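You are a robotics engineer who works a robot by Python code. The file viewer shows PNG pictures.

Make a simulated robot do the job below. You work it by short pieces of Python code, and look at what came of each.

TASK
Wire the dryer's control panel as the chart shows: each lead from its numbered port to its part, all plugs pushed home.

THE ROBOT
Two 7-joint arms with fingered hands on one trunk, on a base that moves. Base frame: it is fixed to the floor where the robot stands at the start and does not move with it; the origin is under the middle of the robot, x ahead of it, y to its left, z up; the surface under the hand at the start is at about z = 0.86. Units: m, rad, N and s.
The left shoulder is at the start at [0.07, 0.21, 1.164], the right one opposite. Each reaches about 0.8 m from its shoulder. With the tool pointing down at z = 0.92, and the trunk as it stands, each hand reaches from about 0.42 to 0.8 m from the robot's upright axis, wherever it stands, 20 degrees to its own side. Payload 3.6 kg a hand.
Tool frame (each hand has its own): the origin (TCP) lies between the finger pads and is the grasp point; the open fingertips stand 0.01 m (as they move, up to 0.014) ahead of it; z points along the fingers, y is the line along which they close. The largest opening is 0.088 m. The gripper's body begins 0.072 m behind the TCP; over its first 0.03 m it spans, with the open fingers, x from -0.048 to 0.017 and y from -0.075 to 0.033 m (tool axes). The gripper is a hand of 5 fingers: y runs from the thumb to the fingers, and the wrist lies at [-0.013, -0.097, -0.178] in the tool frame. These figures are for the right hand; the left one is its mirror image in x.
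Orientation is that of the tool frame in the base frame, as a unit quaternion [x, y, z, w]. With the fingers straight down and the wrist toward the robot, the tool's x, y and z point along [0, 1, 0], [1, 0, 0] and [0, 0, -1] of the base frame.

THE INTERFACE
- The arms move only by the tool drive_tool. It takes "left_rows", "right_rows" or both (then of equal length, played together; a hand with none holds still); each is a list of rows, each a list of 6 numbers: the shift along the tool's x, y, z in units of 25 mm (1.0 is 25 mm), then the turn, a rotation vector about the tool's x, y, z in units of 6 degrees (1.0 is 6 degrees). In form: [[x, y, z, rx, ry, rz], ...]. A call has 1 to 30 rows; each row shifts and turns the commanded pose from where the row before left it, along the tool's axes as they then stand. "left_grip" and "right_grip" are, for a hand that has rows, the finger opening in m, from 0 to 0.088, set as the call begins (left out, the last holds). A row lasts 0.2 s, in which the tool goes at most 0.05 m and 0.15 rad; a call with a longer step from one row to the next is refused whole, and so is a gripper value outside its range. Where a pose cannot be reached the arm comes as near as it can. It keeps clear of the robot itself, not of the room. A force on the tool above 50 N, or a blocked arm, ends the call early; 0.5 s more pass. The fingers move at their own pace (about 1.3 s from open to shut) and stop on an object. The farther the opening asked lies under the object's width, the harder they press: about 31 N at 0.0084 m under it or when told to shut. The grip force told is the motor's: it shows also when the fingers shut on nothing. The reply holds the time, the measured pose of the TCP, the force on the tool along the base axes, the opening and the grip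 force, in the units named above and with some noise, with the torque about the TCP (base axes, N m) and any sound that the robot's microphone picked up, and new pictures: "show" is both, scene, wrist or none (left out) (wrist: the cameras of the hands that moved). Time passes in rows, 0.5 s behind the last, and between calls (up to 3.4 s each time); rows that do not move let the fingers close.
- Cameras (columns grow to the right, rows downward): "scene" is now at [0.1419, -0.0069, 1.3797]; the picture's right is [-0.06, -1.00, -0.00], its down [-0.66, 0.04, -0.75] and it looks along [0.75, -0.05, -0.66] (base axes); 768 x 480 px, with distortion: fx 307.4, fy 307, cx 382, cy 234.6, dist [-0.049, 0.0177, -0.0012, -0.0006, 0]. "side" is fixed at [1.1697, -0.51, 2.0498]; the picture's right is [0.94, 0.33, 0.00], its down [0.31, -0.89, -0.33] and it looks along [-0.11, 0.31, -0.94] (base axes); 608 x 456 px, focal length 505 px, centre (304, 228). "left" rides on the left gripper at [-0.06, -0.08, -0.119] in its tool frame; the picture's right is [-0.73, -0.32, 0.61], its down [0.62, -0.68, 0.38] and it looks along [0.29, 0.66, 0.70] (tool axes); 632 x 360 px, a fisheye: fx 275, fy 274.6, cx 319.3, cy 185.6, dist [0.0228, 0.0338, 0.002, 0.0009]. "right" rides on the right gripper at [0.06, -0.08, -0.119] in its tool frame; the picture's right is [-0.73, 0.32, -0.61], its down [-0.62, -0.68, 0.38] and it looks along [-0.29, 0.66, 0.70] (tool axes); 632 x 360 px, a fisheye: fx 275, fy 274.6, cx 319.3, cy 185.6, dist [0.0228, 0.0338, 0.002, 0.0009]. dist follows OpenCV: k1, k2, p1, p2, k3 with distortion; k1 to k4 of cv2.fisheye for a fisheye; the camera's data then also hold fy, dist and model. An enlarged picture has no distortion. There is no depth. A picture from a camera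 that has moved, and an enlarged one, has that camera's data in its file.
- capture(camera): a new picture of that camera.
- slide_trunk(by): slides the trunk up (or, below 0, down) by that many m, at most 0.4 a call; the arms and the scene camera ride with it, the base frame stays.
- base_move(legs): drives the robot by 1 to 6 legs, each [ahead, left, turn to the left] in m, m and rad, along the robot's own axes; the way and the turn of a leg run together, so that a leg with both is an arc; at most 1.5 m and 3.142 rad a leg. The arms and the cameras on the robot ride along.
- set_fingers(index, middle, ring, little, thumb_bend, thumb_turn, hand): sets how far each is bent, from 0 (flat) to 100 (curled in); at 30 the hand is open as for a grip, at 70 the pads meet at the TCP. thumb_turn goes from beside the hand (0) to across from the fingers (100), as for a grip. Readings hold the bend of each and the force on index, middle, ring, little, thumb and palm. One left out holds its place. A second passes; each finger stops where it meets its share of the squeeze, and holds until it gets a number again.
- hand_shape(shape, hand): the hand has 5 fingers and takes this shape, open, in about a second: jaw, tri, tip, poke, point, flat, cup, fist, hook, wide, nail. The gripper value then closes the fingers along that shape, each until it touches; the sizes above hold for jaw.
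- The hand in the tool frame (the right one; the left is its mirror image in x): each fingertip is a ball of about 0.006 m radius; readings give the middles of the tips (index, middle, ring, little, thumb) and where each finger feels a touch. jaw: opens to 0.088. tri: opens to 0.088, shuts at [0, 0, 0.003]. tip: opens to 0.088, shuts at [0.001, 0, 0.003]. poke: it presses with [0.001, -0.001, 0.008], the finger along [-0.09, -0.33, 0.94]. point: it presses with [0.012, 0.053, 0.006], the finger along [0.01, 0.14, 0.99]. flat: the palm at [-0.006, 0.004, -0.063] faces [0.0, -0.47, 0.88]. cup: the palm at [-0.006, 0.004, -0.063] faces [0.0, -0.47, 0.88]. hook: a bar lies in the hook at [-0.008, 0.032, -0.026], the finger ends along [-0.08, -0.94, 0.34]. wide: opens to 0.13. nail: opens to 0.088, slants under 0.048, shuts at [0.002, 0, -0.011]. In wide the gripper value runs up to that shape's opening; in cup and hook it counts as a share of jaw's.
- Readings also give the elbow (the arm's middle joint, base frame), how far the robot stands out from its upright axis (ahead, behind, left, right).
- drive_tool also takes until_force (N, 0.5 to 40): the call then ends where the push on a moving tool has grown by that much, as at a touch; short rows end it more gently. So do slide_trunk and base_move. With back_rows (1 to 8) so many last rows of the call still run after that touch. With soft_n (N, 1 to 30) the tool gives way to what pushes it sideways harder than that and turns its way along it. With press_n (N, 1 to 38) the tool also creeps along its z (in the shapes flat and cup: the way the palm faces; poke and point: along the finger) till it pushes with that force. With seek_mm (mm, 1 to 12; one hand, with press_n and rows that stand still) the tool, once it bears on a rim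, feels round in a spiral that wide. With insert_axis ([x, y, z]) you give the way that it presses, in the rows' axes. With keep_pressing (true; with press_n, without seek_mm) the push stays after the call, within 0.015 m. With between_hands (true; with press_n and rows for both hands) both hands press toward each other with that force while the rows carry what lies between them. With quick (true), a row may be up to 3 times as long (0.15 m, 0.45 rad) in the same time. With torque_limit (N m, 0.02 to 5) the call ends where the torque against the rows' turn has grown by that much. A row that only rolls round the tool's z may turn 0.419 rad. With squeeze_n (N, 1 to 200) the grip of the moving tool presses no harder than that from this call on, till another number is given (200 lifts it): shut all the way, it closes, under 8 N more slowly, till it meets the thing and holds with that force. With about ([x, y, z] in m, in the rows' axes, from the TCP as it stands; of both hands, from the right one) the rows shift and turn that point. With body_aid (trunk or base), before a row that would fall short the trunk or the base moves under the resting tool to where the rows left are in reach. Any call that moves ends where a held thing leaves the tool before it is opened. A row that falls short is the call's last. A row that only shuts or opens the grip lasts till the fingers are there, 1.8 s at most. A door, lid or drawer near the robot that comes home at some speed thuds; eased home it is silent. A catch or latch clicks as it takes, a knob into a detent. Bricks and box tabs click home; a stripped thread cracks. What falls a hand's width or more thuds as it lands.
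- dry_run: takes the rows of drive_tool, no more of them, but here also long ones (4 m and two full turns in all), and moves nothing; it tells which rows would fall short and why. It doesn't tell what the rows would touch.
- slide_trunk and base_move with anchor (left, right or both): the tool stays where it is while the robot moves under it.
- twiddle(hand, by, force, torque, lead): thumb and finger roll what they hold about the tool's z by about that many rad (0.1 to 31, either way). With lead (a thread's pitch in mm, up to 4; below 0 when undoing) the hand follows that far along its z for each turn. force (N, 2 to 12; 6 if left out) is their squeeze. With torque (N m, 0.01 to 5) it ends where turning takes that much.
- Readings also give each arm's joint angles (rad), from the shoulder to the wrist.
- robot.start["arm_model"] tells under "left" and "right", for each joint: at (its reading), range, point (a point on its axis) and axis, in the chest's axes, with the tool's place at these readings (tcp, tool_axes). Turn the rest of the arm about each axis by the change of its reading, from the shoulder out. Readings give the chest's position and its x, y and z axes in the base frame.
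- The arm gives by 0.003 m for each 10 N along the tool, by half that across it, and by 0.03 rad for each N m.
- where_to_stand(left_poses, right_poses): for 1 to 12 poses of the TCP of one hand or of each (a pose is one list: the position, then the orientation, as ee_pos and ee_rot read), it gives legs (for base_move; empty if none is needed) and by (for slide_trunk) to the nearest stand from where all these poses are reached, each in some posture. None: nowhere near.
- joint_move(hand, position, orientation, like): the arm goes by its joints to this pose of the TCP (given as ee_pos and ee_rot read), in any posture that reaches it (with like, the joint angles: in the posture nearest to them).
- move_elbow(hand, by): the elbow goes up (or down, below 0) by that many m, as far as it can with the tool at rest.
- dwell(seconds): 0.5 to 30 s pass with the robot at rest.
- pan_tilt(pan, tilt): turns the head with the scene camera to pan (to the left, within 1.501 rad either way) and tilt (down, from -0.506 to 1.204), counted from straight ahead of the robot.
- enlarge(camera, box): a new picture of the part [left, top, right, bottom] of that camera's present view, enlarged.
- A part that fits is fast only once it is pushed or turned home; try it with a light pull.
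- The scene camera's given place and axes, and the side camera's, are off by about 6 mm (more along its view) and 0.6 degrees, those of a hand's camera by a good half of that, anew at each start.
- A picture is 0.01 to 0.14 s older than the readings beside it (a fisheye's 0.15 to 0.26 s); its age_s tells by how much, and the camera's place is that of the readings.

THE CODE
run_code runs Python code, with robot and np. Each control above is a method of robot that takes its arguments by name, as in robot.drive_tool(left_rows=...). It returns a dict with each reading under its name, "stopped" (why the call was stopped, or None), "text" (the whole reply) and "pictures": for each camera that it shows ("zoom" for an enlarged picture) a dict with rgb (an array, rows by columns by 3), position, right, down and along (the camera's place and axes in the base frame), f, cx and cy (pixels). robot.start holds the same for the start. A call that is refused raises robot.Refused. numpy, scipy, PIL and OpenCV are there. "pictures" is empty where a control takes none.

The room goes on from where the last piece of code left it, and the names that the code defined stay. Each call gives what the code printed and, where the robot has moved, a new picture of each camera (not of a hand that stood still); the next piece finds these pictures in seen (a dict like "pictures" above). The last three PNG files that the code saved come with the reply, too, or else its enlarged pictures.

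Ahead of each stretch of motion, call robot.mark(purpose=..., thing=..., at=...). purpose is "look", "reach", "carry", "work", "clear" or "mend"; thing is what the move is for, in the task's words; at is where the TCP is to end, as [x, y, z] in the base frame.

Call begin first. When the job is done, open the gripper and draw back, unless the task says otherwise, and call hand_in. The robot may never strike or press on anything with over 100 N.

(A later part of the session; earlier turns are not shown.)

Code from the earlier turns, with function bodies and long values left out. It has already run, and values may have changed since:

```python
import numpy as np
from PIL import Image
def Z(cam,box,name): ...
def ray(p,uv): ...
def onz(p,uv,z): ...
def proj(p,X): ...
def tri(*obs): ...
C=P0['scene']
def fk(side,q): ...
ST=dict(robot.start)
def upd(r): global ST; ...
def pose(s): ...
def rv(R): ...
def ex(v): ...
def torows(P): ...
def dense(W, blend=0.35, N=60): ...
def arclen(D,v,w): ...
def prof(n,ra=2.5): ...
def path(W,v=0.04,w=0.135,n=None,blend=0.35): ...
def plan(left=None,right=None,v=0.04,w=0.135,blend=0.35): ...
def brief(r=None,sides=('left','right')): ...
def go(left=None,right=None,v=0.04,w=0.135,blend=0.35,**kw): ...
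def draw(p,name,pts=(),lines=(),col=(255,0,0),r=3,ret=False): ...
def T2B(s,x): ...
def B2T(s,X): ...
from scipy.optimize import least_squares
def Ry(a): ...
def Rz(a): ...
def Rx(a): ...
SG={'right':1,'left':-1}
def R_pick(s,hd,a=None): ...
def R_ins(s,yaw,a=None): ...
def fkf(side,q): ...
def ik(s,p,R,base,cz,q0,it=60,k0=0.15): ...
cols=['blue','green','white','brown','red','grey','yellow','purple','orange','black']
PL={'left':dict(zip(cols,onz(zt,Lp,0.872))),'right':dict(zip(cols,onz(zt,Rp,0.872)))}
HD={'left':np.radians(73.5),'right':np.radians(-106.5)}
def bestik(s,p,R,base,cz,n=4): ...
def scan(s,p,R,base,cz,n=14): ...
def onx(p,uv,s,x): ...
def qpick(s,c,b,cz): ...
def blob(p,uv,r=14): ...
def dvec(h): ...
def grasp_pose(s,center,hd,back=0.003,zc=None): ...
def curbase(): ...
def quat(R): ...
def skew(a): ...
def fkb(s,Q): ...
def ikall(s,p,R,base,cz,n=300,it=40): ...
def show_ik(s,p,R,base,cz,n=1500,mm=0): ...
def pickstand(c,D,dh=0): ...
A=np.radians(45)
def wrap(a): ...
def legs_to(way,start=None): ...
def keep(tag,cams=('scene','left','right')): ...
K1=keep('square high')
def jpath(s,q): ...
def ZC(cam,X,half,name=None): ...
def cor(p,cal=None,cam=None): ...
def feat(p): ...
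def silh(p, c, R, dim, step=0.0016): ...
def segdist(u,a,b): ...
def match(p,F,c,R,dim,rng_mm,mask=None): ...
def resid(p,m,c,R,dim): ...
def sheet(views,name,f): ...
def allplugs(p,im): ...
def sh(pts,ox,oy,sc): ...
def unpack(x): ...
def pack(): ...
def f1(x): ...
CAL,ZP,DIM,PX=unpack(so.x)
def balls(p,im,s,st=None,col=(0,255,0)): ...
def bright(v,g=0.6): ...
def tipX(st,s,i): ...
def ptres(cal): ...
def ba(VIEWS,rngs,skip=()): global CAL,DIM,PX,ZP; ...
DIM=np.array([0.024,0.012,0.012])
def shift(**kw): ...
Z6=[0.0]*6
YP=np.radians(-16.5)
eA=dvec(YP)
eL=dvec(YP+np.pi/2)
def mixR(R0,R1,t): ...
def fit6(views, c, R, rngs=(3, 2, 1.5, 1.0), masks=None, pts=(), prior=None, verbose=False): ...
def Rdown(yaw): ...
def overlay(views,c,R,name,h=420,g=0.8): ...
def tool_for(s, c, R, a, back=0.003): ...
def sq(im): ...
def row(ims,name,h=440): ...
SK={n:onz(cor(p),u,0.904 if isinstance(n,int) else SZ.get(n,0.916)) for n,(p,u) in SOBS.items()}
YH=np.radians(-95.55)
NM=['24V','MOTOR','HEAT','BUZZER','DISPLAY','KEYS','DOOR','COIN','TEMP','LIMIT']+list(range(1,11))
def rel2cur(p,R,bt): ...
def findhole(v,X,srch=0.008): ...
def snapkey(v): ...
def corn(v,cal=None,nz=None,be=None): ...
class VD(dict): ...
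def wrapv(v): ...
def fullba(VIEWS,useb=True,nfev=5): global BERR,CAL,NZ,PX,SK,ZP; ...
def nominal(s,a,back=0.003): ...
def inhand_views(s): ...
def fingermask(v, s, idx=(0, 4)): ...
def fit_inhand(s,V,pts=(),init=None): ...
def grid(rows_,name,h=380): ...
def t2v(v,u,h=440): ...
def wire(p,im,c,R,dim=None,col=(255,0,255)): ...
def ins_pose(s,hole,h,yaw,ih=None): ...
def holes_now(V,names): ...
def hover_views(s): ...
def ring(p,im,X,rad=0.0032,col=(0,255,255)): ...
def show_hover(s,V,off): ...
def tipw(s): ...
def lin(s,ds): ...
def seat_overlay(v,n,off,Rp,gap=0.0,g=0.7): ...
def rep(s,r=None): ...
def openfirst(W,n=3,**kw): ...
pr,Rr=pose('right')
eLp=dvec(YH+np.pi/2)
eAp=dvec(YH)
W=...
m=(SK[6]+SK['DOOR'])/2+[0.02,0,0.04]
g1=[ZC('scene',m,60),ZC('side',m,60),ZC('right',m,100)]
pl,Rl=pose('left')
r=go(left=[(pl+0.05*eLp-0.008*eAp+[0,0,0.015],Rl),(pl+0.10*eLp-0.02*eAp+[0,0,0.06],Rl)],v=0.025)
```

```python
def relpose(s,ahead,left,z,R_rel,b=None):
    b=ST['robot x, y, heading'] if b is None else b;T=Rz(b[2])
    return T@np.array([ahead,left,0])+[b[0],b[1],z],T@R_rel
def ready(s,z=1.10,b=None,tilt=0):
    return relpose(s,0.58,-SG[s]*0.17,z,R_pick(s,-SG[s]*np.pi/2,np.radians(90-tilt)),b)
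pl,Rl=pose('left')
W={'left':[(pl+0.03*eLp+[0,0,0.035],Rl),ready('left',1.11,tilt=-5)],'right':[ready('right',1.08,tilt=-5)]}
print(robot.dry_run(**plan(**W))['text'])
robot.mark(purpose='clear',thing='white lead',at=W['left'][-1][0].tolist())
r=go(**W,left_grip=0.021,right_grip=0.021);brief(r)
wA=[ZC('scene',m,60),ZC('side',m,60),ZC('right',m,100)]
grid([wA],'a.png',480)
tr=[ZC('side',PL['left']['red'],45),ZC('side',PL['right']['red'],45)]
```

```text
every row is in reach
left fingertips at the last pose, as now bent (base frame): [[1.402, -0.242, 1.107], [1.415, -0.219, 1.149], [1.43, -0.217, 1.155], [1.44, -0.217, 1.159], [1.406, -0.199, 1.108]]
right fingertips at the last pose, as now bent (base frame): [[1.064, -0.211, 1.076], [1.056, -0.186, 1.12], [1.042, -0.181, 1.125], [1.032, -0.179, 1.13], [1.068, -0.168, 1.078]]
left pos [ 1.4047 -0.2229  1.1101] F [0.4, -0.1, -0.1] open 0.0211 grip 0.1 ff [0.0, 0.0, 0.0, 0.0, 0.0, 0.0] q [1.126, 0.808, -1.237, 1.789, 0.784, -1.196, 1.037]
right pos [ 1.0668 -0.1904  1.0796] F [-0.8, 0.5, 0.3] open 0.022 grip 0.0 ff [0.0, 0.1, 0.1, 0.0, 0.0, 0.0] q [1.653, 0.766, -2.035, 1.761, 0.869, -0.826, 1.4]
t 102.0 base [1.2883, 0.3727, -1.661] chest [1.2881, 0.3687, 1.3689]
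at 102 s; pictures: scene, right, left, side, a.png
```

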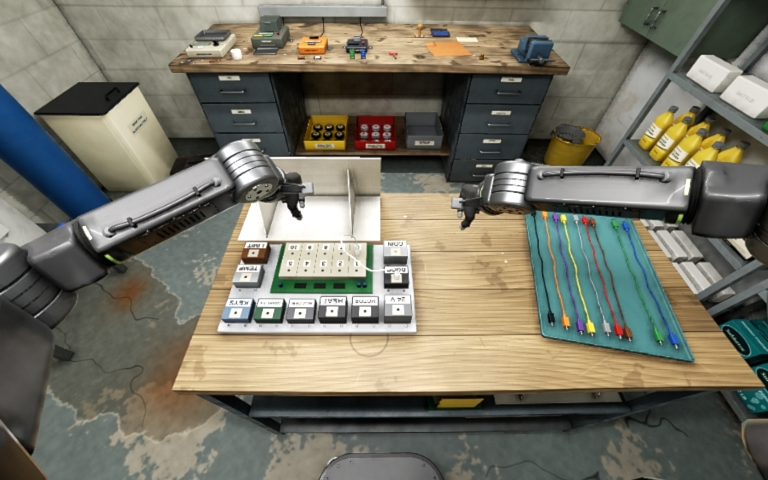

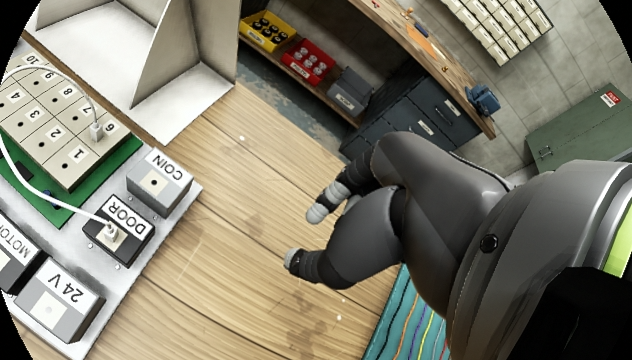

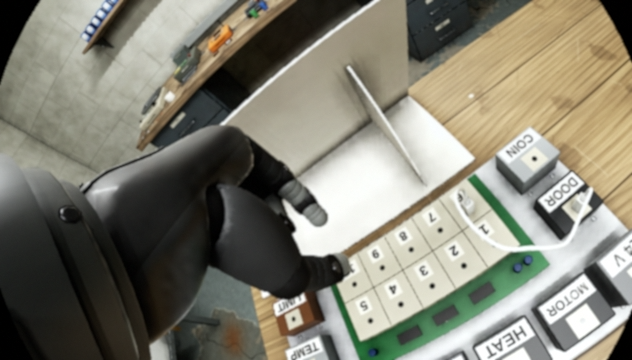

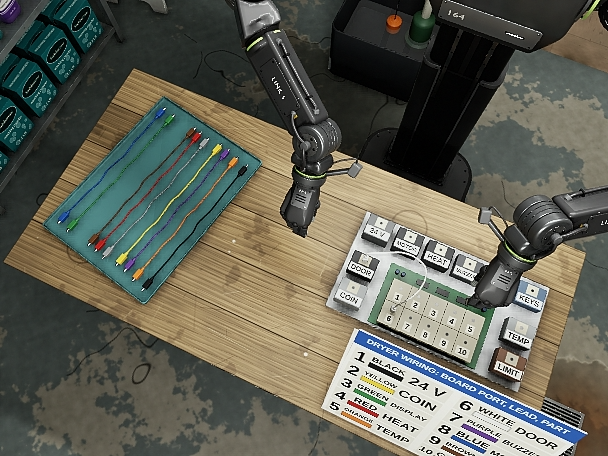

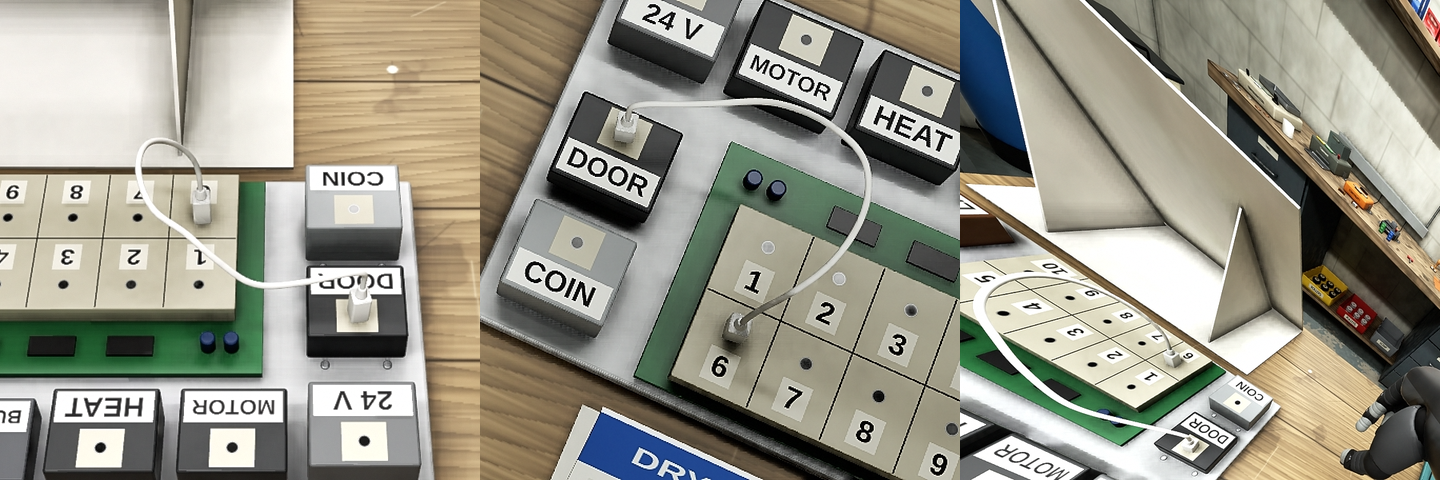

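```python
def fit_tray(views,keys,rngs=(4,2.5,1.5,1.0)):
    for k in keys:
        x=PX[k].copy()
        for rg_ in rngs:
            c=np.r_[x[:2],ZP];MM=[]
            for v in views:
                p=cor(v);u=proj(p,c)
                if (c-p['position'])@p['along']<0.05 or not(0<u[0]<v['rgb'].shape[1] and 0<u[1]<v['rgb'].shape[0]): continue
                m_=match(p,feat(v),c,Rz(x[2]),DIM,rg_)
                if m_ is not None and len(m_['u'])>3: MM.append((p,m_))
            if not MM: break
            def f(y):
                e=np.concatenate([resid(p,m_,np.r_[y[:2],ZP],Rz(y[2]),DIM) for p,m_ in MM])
                return np.r_[np.sign(e)*np.sqrt(np.log1p((e/0.8)**2)),(y[2]-x[2])/0.2]
            x=least_squares(f,x,x_scale=[.001,.001,.05],max_nfev=10).x
        d=(x-PX[k]);PX[k]=x;PL[k[0]][k[1]]=np.r_[x[:2],ZP]
        print(k,'moved',(d[:2]*1000).round(1),'hd %.1f'%np.degrees(x[2]),end='; ')
LEFT_=[c for c in cols if c!='white']
for s in SG:
    del PX[s,'white']
    PX[s,'brown'][:2]+=0.006*eA[:2]
tr=[ZC('side',PL[s][c],38) for s in SG for c in('green','purple')]
fit_tray(tr,list(PX))
ims=[]
for v in tr:
    im=Image.fromarray(v['rgb'].copy());allplugs(cor(v),im);ims.append(im)
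grid([ims],'a.png',456)
Cc=dict(C);Cc['cam']='scene'
for z in(0.3,0.4,0.5): print(z,onz(cor(Cc),[[330,405],[528,408]],z).round(2).tolist())
print(tri((cor(Cc),(330,405)),(cor(K1['scene'],cam='scene'),(322,402))))
for D,cz_ in[(0.66,1.25),(0.63,1.30),(0.62,1.32)]:
    bb=pickstand('black',D);print(np.round(bb,3),cz_)
    g=grasp_pose('right',PL['right']['black'],HD['right'],zc=0.87);show_ik('right',*g,bb,cz_,500)
```

```text
('right', 'blue') moved [ 0.2 -0.1] hd -106.5; ('right', 'green') moved [ 0.2 -0.1] hd -106.5; ('right', 'brown') moved [-1.5  0.3] hd -106.7; ('right', 'red') moved [ 0.1 -0.1] hd -106.5; ('right', 'grey') moved [ 0.3 -0.2] hd -106.5; ('right', 'yellow') moved [ 0.  -0.2] hd -106.8; ('right', 'purple') moved [ 0.8 -0.3] hd -106.8; ('right', 'orange') moved [ 0.2 -0. ] hd -106.9; ('right', 'black') moved [-0.  -0.3] hd -106.3; ('left', 'blue') moved [-0.8  0.2] hd 72.7; ('left', 'green') moved [-0.1  0. ] hd 72.5; ('left', 'brown') moved [ 1.  -0.5] hd 72.5; ('left', 'red') moved [0.  0.1] hd 73.1; ('left', 'grey') moved [ 0.3 -0.2] hd 73.1; ('left', 'yellow') moved [-0.1 -0.1] hd 72.8; ('left', 'purple') moved [ 0.2 -0.1] hd 73.5; ('left', 'orange') moved [ 0.5 -0.1] hd 72.7; ('left', 'black') moved [0.6 0.4] hd 74.5; 0.3 [[0.53, 0.14, 0.3], [0.47, -0.51, 0.3]]
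0.4 [[0.49, 0.12, 0.4], [0.44, -0.46, 0.4]]
0.5 [[0.45, 0.11, 0.5], [0.41, -0.42, 0.5]]
(array([0.3427, 0.0754, 0.8093]), array([0.0029, 0.0029]))
[ 0.15  -0.024 -0.288] 1.25
   elbow [ 0.38 -0.25  1.04] m 0.24 [ 0.72 -0.14 -0.33  0.82 -0.81 -1.17  0.28]
   elbow [ 0.42 -0.34  1.12] m 0.11 [ 1.14  0.14 -1.65  0.82  0.32 -1.3   0.82]
   elbow [ 0.44 -0.32  1.17] m 0.26 [ 1.37  0.04 -2.27  0.82  0.84 -1.16  1.06]
   elbow [ 0.45 -0.32  1.18] m 0.23 [ 1.39  0.02 -2.33  0.82  0.89 -1.14  1.08]
   elbow [ 0.38 -0.27  1.04] m 0.19 [ 0.75 -0.09 -0.48  0.82  2.46  1.21 -2.81]
   elbow [ 0.42 -0.34  1.12] m 0.06 [ 1.16  0.14 -1.68  0.82 -2.8   1.3  -2.3 ]
   elbow [ 0.44 -0.32  1.17] m 0.26 [ 1.38  0.04 -2.28  0.82 -2.3   1.16 -2.08]
   elbow [ 0.45 -0.32  1.18] m 0.23 [ 1.4   0.02 -2.34  0.82 -2.25  1.14 -2.06]
[ 0.179 -0.032 -0.288] 1.3
   elbow [ 0.39 -0.26  1.07] m 0.27 [ 0.61 -0.13 -0.37  0.84 -0.85 -1.13  0.37]
   elbow [ 0.39 -0.29  1.08] m 0.20 [ 0.67 -0.02 -0.65  0.84 -0.61 -1.22  0.47]
   elbow [ 0.45 -0.34  1.17] m 0.17 [ 1.18  0.11 -2.    0.84  0.52 -1.24  1.06]
   elbow [ 0.46 -0.33  1.19] m 0.24 [ 1.28  0.04 -2.28  0.84  0.75 -1.17  1.17]
   elbow [ 0.39 -0.27  1.07] m 0.26 [ 0.63 -0.1  -0.45  0.84  2.36  1.16 -2.74]
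   elbow [ 0.39 -0.29  1.08] m 0.20 [ 0.67 -0.02 -0.64  0.84  2.53  1.22 -2.67]
   elbow [ 0.45 -0.34  1.16] m 0.15 [ 1.14  0.12 -1.91  0.84 -2.7   1.26 -2.12]
   elbow [ 0.46 -0.32  1.2 ] m 0.25 [ 1.29  0.04 -2.31  0.84 -2.37  1.16 -1.97]
[ 0.189 -0.035 -0.288] 1.32
   elbow [ 0.39 -0.27  1.08] m 0.28 [ 0.6  -0.1  -0.45  0.81 -0.81 -1.13  0.45]
   elbow [ 0.45 -0.34  1.17] m 0.17 [ 1.1   0.11 -1.91  0.81  0.41 -1.25  1.05]
   elbow [ 0.47 -0.32  1.2 ] m 0.25 [ 1.23  0.03 -2.28  0.81  0.72 -1.16  1.19]
   elbow [ 0.39 -0.27  1.08] m 0.29 [ 0.6  -0.11 -0.43  0.81  2.32  1.13 -2.7 ]
   elbow [ 0.45 -0.34  1.17] m 0.15 [ 1.11  0.11 -1.93  0.81 -2.71  1.24 -2.08]
   elbow [ 0.47 -0.32  1.2 ] m 0.25 [ 1.23  0.03 -2.3   0.81 -2.41  1.16 -1.94]
at 102 s; pictures: a.png
```

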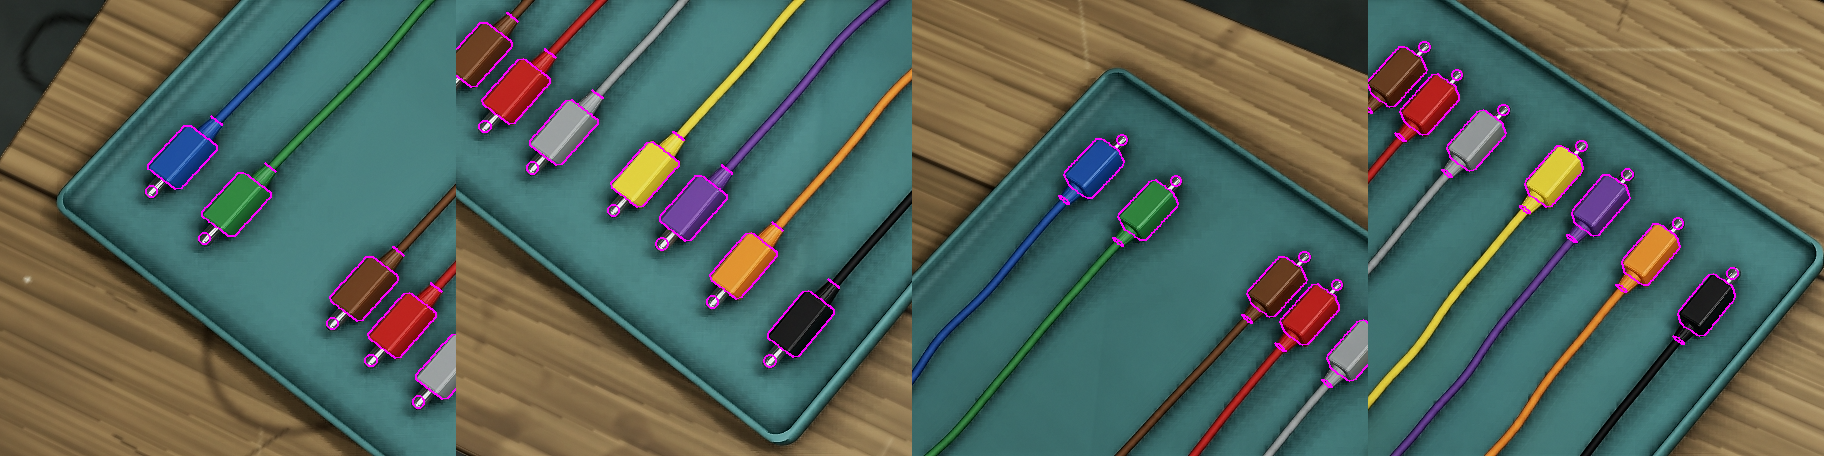

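```python
def rect(c,h,a,b):
    t=np.linspace(-1,1,15);P=np.r_[np.c_[t*a,0*t+b],np.c_[t*a,0*t-b],np.c_[0*t+a,t*b],np.c_[0*t-a,t*b]]
    return P@Rz(h)[:2,:2].T+c
hT=np.radians(-5.3)
OBS={'leg':np.r_[rect([0.468,0.118],hT,0.025,0.025),rect([1.665,0.008],hT,0.025,0.025)],'tub':rect([1.01,1.17],hT,0.23,0.23),'shelf':np.c_[np.full(30,-0.3),np.linspace(-0.6,0.95,30)],'top':rect([1.04,-0.22],hT,0.645,0.325)}
def clear_route(way):
    cur=np.array(ST['robot x, y, heading'],float);out={k:9 for k in OBS}
    for l in legs_to(way):
        for i in range(40):
            cur=cur+np.r_[Rz(cur[2]+l[2]/80)[:2,:2]@np.array(l[:2])/40,l[2]/40]
            for k,P in OBS.items():
                q=(P-cur[:2])@Rz(cur[2])[:2,:2]-[-0.0235,0];d=np.abs(q)-[0.2435-0.07,0.222-0.07]
                out[k]=min(out[k],(np.linalg.norm(np.maximum(d,0),axis=1)-0.07).min())
    return {k:round(float(v),3) for k,v in out.items()}
bb=pickstand('black',0.66)
way=[(0.62,0.52,YH),(0.11,0.36,np.radians(-40)),(0.085,0.07,np.radians(-18)),bb];print(bb,clear_route(way))
c='black'
def grasps(c,dy=0.0,dz=0.0003):
    G={}
    for s in SG:
        p,R=grasp_pose(s,PL[s][c],PX[s,c][2],zc=ZP+dz);G[s]=(p+dy*R[:,1],R)
    return G
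G=grasps(c,-0.001)
robot.mark(purpose='reach',thing='black lead',at=G['right'][0].tolist())
r=upd(robot.base_move(legs=legs_to(way)));brief(r)
r=upd(robot.slide_trunk(by=1.255-ST['chest position'][2]));brief(r)
def hoverW(G,h=0.022):
    return {s:[(G[s][0]+[0,0,0.065],mixR(G[s][1],pose(s)[1],0.25)),(G[s][0]+[0,0,h],G[s][1])] for s in SG}
H=hoverW(G);print(robot.dry_run(**plan(**{s:H[s]+[G[s]] for s in SG}))['text'])
```

```text
(np.float64(0.1502608318379608), np.float64(-0.023890402726690296), np.float64(-0.2879793265790644)) {'leg': 0.035, 'tub': 0.171, 'shelf': 0.067, 'top': 0.012}
left pos [ 0.7676 -0.023   1.1093] F [0.4, 0.2, 0.1] open 0.0211 grip 0.1 ff [0.0, 0.0, 0.1, 0.1, 0.0, 0.1] q [1.126, 0.808, -1.237, 1.789, 0.784, -1.196, 1.037]
right pos [ 0.668  -0.3485  1.0813] F [-1.0, 0.5, -0.2] open 0.0221 grip 0.1 ff [0.0, 0.1, 0.0, 0.0, 0.0, 0.0] q [1.653, 0.766, -2.035, 1.761, 0.869, -0.826, 1.401]
t 112.1 base [0.1607, -0.0191, -0.296] chest [0.1659, -0.017, 1.3677]
left pos [ 0.7683 -0.0238  0.9969] F [0.0, 0.3, -0.2] open 0.0211 grip 0.1 ff [0.0, 0.0, 0.0, 0.1, 0.1, 0.0] q [1.129, 0.808, -1.241, 1.789, 0.785, -1.197, 1.037]
right pos [ 0.6696 -0.349   0.9676] F [0.6, 0.1, 0.9] open 0.0221 grip 0.1 ff [0.0, 0.1, 0.0, 0.0, 0.0, 0.0] q [1.653, 0.766, -2.032, 1.761, 0.873, -0.827, 1.398]
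t 114.0 base [0.1607, -0.0191, -0.296] chest [0.1665, -0.0188, 1.2551]
every row is in reach
left fingertips at the last pose, as now bent (base frame): [[0.85, -0.043, 0.87], [0.825, -0.062, 0.904], [0.824, -0.056, 0.919], [0.823, -0.054, 0.93], [0.818, -0.035, 0.87]]
right fingertips at the last pose, as now bent (base frame): [[0.746, -0.389, 0.87], [0.735, -0.36, 0.904], [0.731, -0.363, 0.919], [0.729, -0.365, 0.93], [0.715, -0.379, 0.87]]
at 114 s; pictures: scene, right, left, side
```

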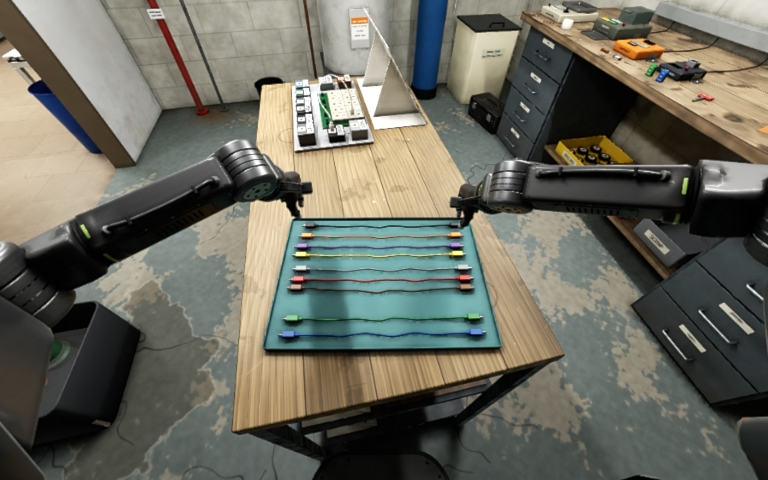

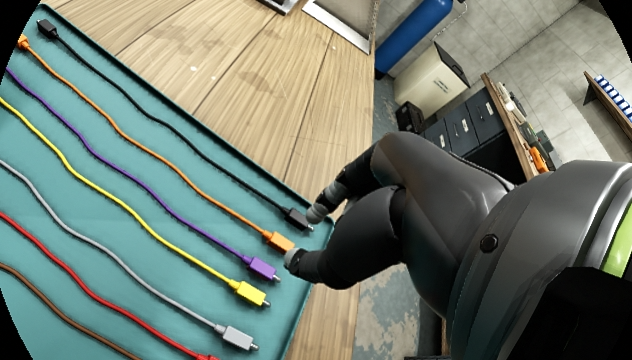

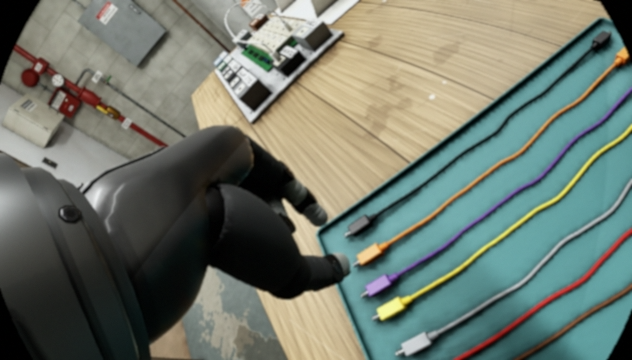

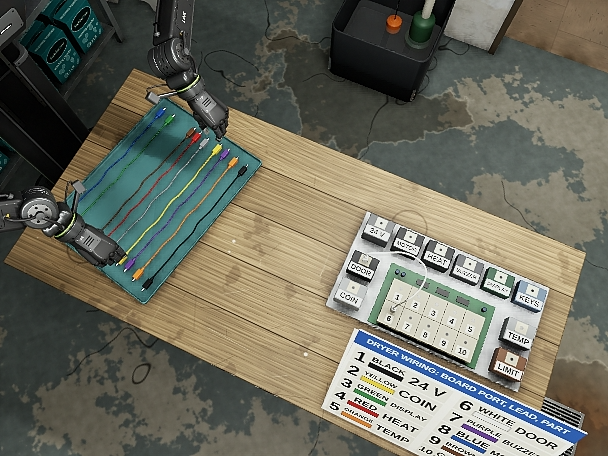

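```python
def local_offset(s,c,v,near=0.075):
    p=cor(v);off=np.zeros(3);ks=[k for k in PX if k[0]==s and np.linalg.norm(PX[k][:2]-PX[s,c][:2])<near]
    for rg_ in(3.5,2.2,1.4,1.0):
        MM=[]
        for k in ks:
            cc=np.r_[PX[k][:2],ZP]+off;u=proj(p,cc)
            if not(0<u[0]<632 and 0<u[1]<632): continue
            m_=match(p,feat(v),cc,Rz(PX[k][2]),DIM,rg_)
            if m_ is not None and len(m_['u'])>3: MM.append((k,m_))
        def f(o):
            e=np.concatenate([resid(p,m_,np.r_[PX[k][:2],ZP]+o,Rz(PX[k][2]),DIM)*(1 if k[1]==c else 0.6) for k,m_ in MM])
            return np.r_[np.sign(e)*np.sqrt(np.log1p((e/0.6)**2))*0.5,o/[0.003,0.003,0.0008]]
        off=least_squares(f,off,x_scale=0.001,max_nfev=10).x
    im=bright(v,0.7)
    for k in ks: wire(p,im,np.r_[PX[k][:2],ZP]+off,Rz(PX[k][2]))
    return off,im
def hover_pick(c,G):
    ims=[];offs={}
    for s in('left','right'):
        v=ZC(s,PL[s][c]+[0,0,0.005],85);offs[s],im=local_offset(s,c,v);ims.append(im)
        print(s,'offset',(offs[s]*1000).round(1),'to go',((G[s][0]+offs[s]-pose(s)[0])*1000).round(1))
    return offs,ims
r=go(**H);brief(r)
offs,ims=hover_pick(c,G);grid([ims],'a.png',560)
```

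```text
left pos [ 0.8335 -0.0419  0.8932] F [-0.7, -0.2, -0.5] open 0.0211 grip 0.1 ff [0.0, 0.1, 0.1, 0.0, 0.1, 0.0] q [1.321, 0.159, -1.962, 0.988, 0.593, -1.36, 1.0]
right pos [ 0.733  -0.3819  0.8953] F [-0.2, -0.3, 0.1] open 0.0221 grip 0.0 ff [0.0, 0.0, 0.1, 0.1, 0.1, 0.0] q [1.445, 0.14, -2.22, 1.042, 0.768, -1.253, 1.103]
t 116.4 base [0.1607, -0.0191, -0.296] chest [0.1672, -0.0184, 1.2545]
left offset [-0.3 -0.2 -0.5] to go [ -0.6   1.4 -21.6]
right offset [-1.4  0.8 -0.2] to go [ -3.3   0.9 -23.4]
at 116 s; pictures: scene, right, left, side, a.png
```

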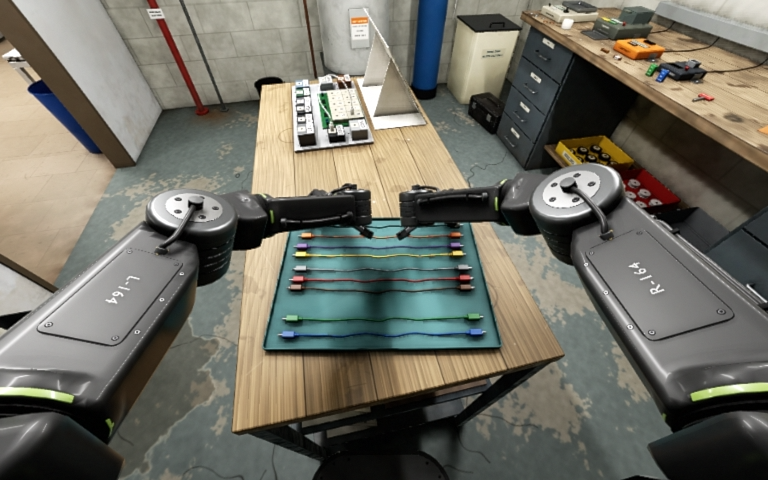

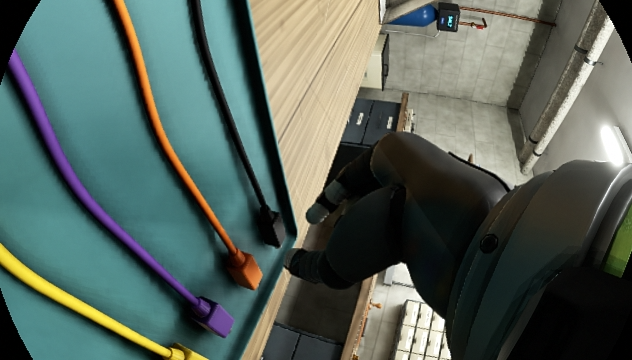

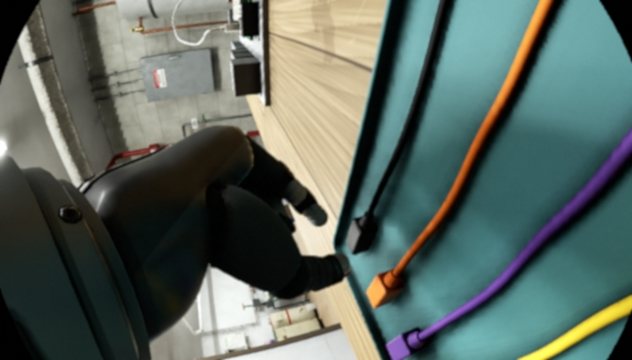

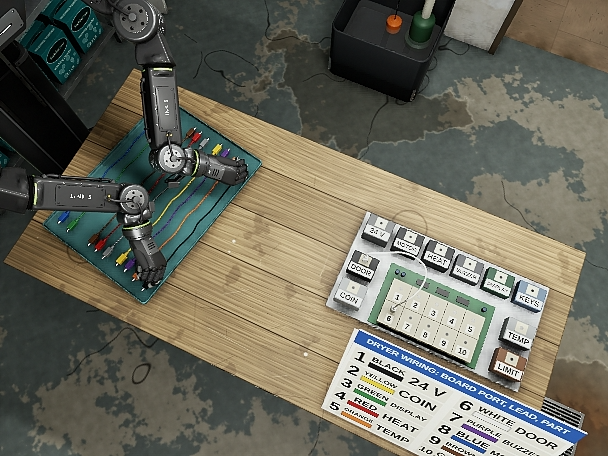

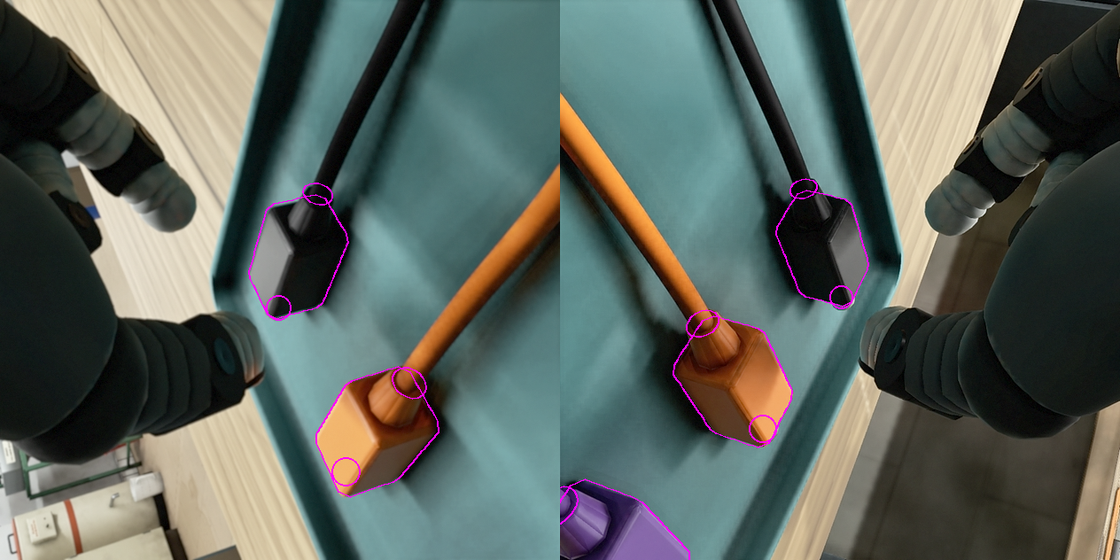

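```python
def descend(G,offs):
    W={s:[(G[s][0]+offs[s]+[0,0,0.014],G[s][1]),(G[s][0]+offs[s],G[s][1])] for s in SG}
    rows=plan(**W,v=0.009)
    r=upd(robot.drive_tool(**rows,until_force=3))
    for s in SG: print(s,'left to go',((G[s][0]+offs[s]-pose(s)[0])*1000).round(1),'F',ST[s+'_wrist_force'],'ff',ST[s+'_finger forces'])
    print('stop',r['stopped']);return r
def pinch(sq=10):
    r=upd(robot.drive_tool(left_rows=[Z6]*4,right_rows=[Z6]*4,left_grip=0.0,right_grip=0.0,squeeze_n=sq))
    for s in SG: print(s,'open',ST[s+'_opening'],'grip',ST[s+'_grip_force'],'tips',ST[s+'_fingertips'][0],ST[s+'_fingertips'][4],'F',r.get(s+'_mean force'))
    return r
def own(s,half=45,g=0.65):
    v=ZC(s,pose(s)[0],half);p,R=pose(s);c0,R0=nominal(s,A)
    return wire(cor(v),bright(v,g),p+R@c0,R@R0)
r=descend(G,offs)
im0=[own(s) for s in('left','right')]
ok=all(abs((G[s][0]+offs[s]-pose(s)[0])[2])<0.0022 for s in SG)
if ok: r=pinch()
grid([im0+[own(s) for s in('left','right')]],'a.png',440)
```

```text
right left to go [ 1.  -1.  -1.1] F [-1.0, -0.1, 4.0] ff [1.1, 0.1, 0.1, 0.0, 2.2, 0.1]
left left to go [-0.5 -1.5 -1.6] F [-1.7, 0.2, 0.3] ff [1.4, 0.1, 0.1, 0.0, 0.0, 0.1]
stop stopped in row 4 (right hand): the force on the tool changed by as much as was asked; the commanded pose now lies on the row's line, as far along as the tool got
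right open 0.0066 grip 9.6 tips [0.0015, 0.0118, 0.0037] [0.0, -0.0073, 0.0016] F [0.99, -0.32, 3.89]
left open 0.0058 grip 10.1 tips [-0.0023, 0.0078, 0.0041] [0.0, -0.0107, 0.0027] F [0.4, 0.32, 3.43]
at 120 s; pictures: scene, right, left, side, a.png
```

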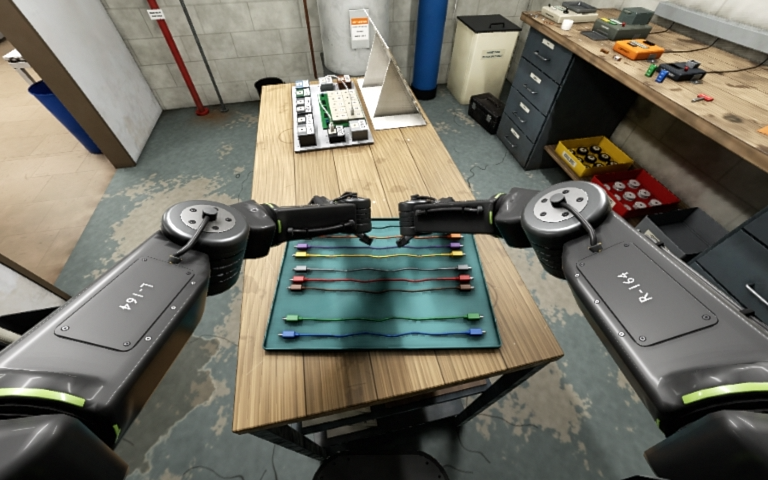

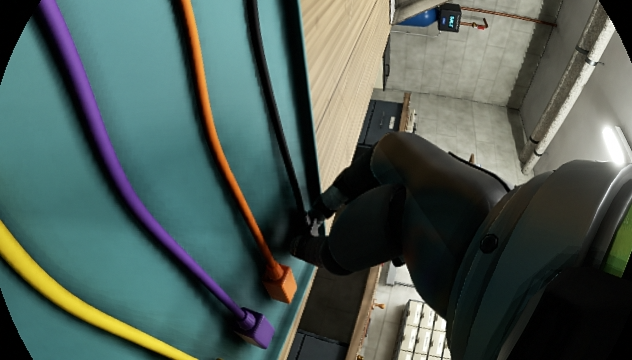

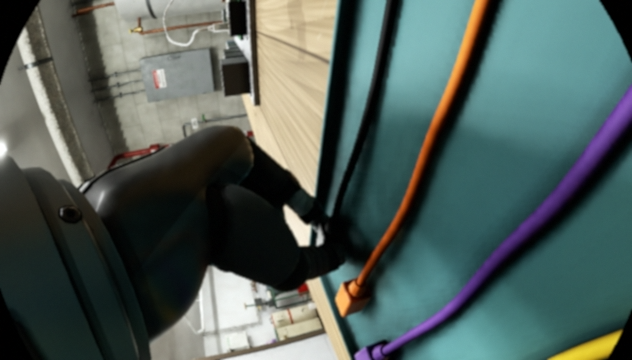

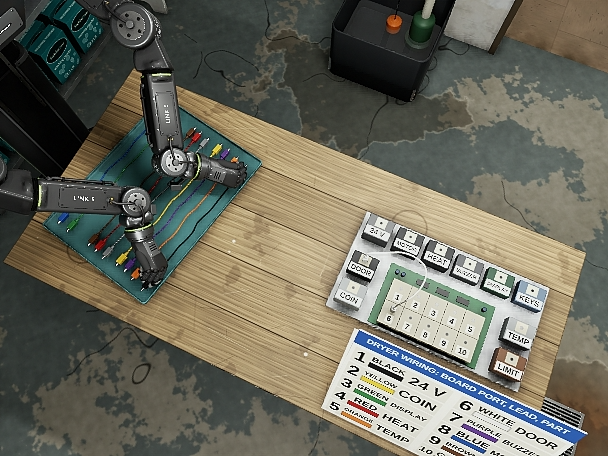

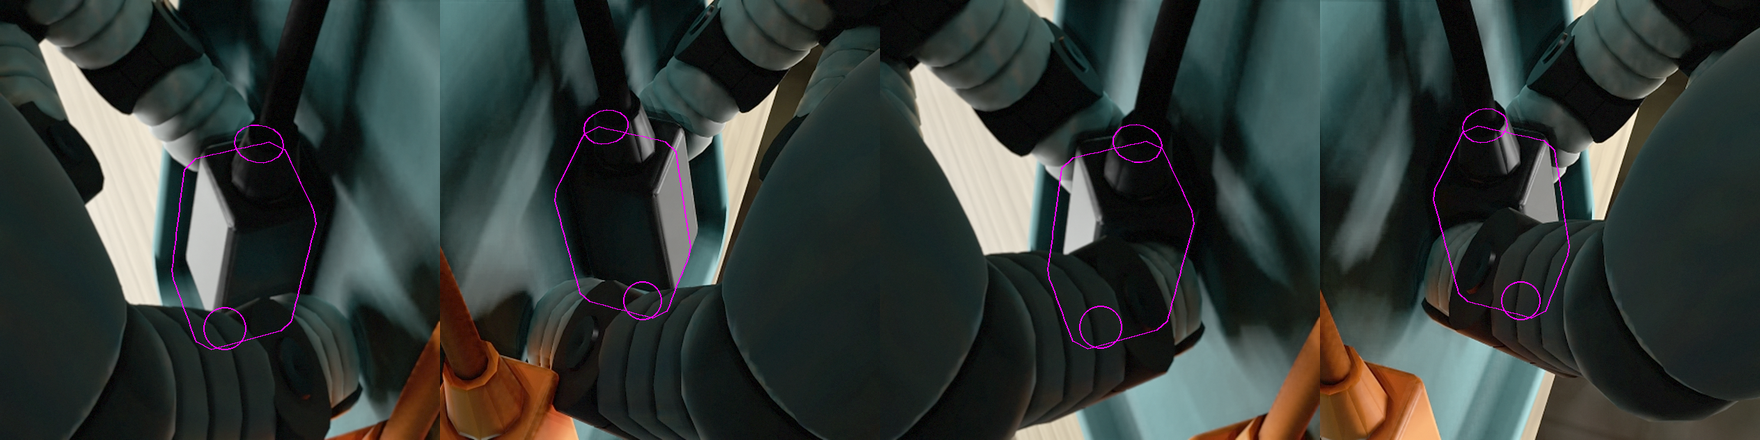

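```python
def liftW(TG,YW,bp,z=1.08,spread=0.012):
    W={}
    for s in SG:
        p,R=pose(s);inw=eL*SG[s]
        h=SK[TG[s]]-SG[s]*spread*eLp
        pc,Rc=rel2cur(np.r_[h[:2],z],R_ins(s,YW[s],np.radians(42)),bp)
        Rm=R_ins(s,YP,np.radians(42))
        W[s]=[(p+[0,0,0.04]+0.007*inw,mixR(R,Rm,0.14)),((p*0.6+pc*0.4)*[1,1,0]+[0,0,0.99],mixR(mixR(R,Rm,0.75),Rc,0.15)),(pc,Rc)]
    return W
TG={'left':1,'right':'24V'};YW={'left':YH,'right':YH};bp=(1.30,0.375,YH)
W=liftW(TG,YW,bp);rows=plan(**W,v=0.035);d=robot.dry_run(**rows)['text'];print(len(rows['left_rows']),d.split('\n')[0])
assert d.startswith('every')
robot.mark(purpose='carry',thing='black lead',at=(SK[1]+[0,0,0.015]).tolist())
r=go(**W,v=0.035);brief(r)
IH={s:nominal(s,A) for s in SG}
VV={s:inhand_views(s) for s in SG}
grid([fit_inhand(s,[v for v in VV[s] if v['cam']!='side']) for s in('left','right')],'a.png',440)
```

```text
16 every row is in reach
left pos [ 0.7333 -0.1196  1.0795] F [-0.8, 0.9, -0.1] open 0.0065 grip 4.7 ff [4.2, 0.1, 0.0, 0.0, 4.3, 0.0] q [1.286, 0.848, -1.367, 1.836, 1.098, -0.703, 1.349]
right pos [ 0.5795 -0.2061  1.0794] F [-1.0, -0.5, -1.2] open 0.0052 grip 4.4 ff [4.8, 0.0, 0.0, 0.1, 4.7, 0.0] q [1.424, 1.042, -1.616, 2.337, 0.712, -0.771, 1.88]
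t 124.3 base [0.1607, -0.0191, -0.296] chest [0.1653, -0.0183, 1.2558]
left c [ 1.  -3.7  2.7] a 47.4 ytilt -1.6 world pin [-0.005  0.095 -0.995] e 0.037
right c [-2.4 -0.2  6.1] a 50.5 ytilt -5.0 world pin [-0.125 -0.111 -0.986] e 0.029
at 124 s; pictures: scene, right, left, side, a.png
```

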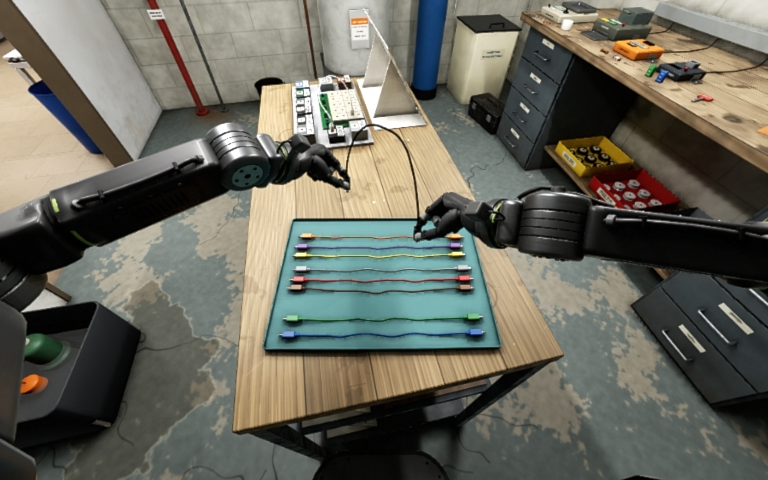

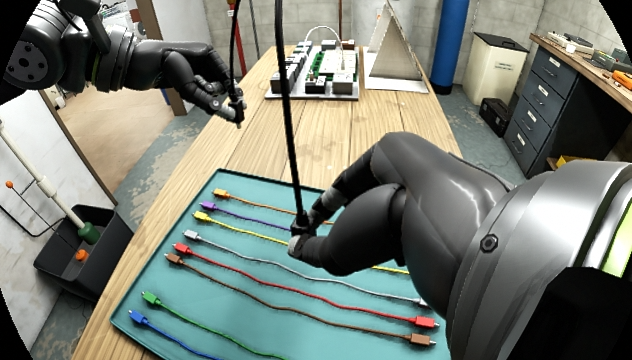

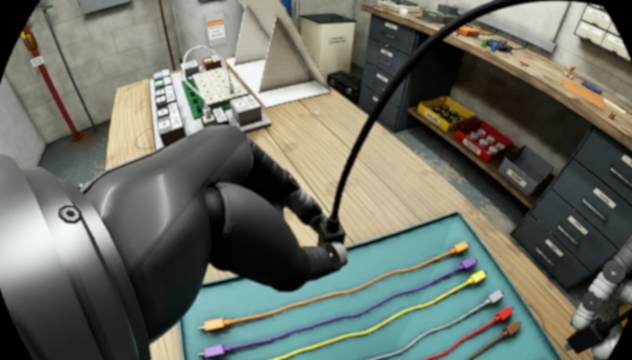

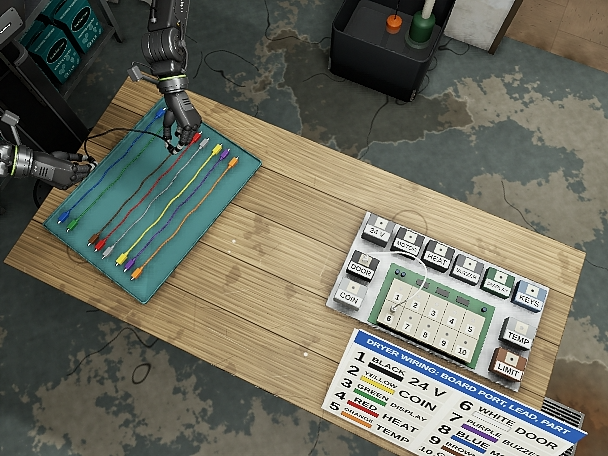

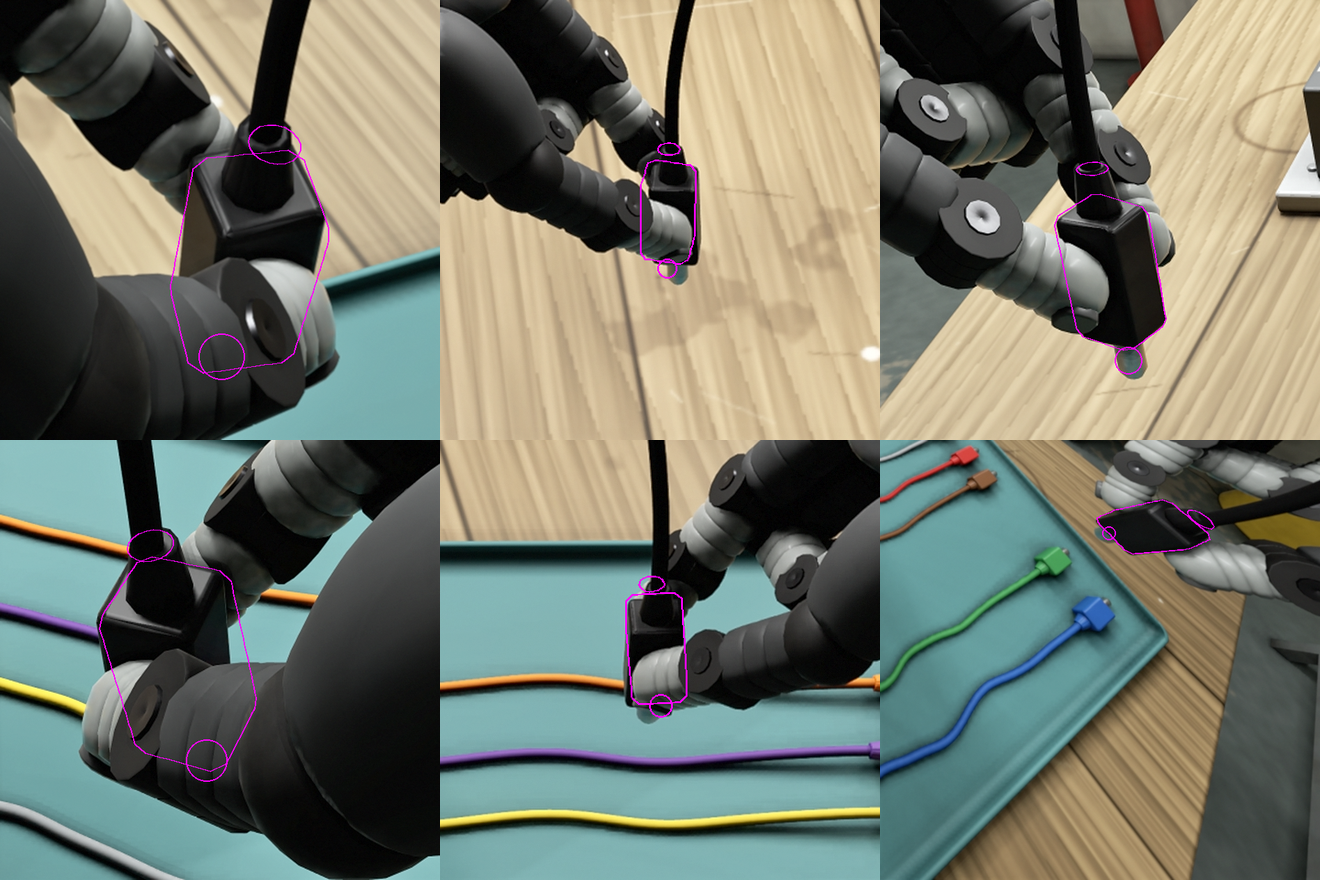

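```python
def way_out(bp):
    b=ST['robot x, y, heading'];w=[]
    if b[0]>0.11: w.append((0.095,0.13,np.radians(-19)))
    return w+[(0.15,0.41,np.radians(-42)),(0.62,0.52,YH),bp]
way=way_out(bp);cl=clear_route(way);print(cl);assert min(cl['leg'],cl['shelf'],cl['tub'])>0.02
r=upd(robot.base_move(legs=legs_to(way)));brief(r)
def get_off():
    V=[ZC('scene',SK[1]+[-0.02,0.04,0],55),ZC('scene',SK[5]+[0.02,0.04,0],55)]
    for s in SG: V.append(ZC(s,SK[TG[s]],90))
    H_=holes_now(V,NM);o={k:np.median([d for n,d in x],axis=0) for k,x in H_.items()}
    print('hole offsets',{k:((x*1000).round(1),len(H_[k])) for k,x in o.items()})
    return np.r_[np.mean(list(o.values()),axis=0),0],V
OFF,V=get_off()
VV={s:[v for v in inhand_views(s) if v['cam']!='side'] for s in SG}
PT=[0.0195,0,0];PINL=0.022
IH={s:nominal(s,np.radians(44)) for s in SG}
grid([[bright(v,0.7) for v in VV[s]] for s in('left','right')],'a.png',440)
```

```text
{'leg': 0.024, 'tub': 0.167, 'shelf': 0.086, 'top': 0.004}
left pos [ 1.321  -0.2011  1.0804] F [-0.2, 0.8, -0.4] open 0.0065 grip 4.3 ff [4.7, 0.0, 0.1, 0.1, 4.5, 0.1] q [1.286, 0.848, -1.367, 1.836, 1.098, -0.703, 1.349]
right pos [ 1.2032 -0.0676  1.0787] F [0.7, -1.0, -0.4] open 0.0053 grip 3.9 ff [5.0, 0.0, 0.0, 0.0, 5.2, 0.0] q [1.424, 1.044, -1.616, 2.335, 0.712, -0.77, 1.878]
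t 133.6 base [1.3034, 0.3793, -1.659] chest [1.3039, 0.3741, 1.2562]
hole offsets {'scene': (array([-2.5,  2.5]), 28), 'right': (array([-1.2,  3.3]), 5), 'left': (array([-1.2, -0.5]), 5)}
at 134 s; pictures: scene, right, left, side, a.png
```

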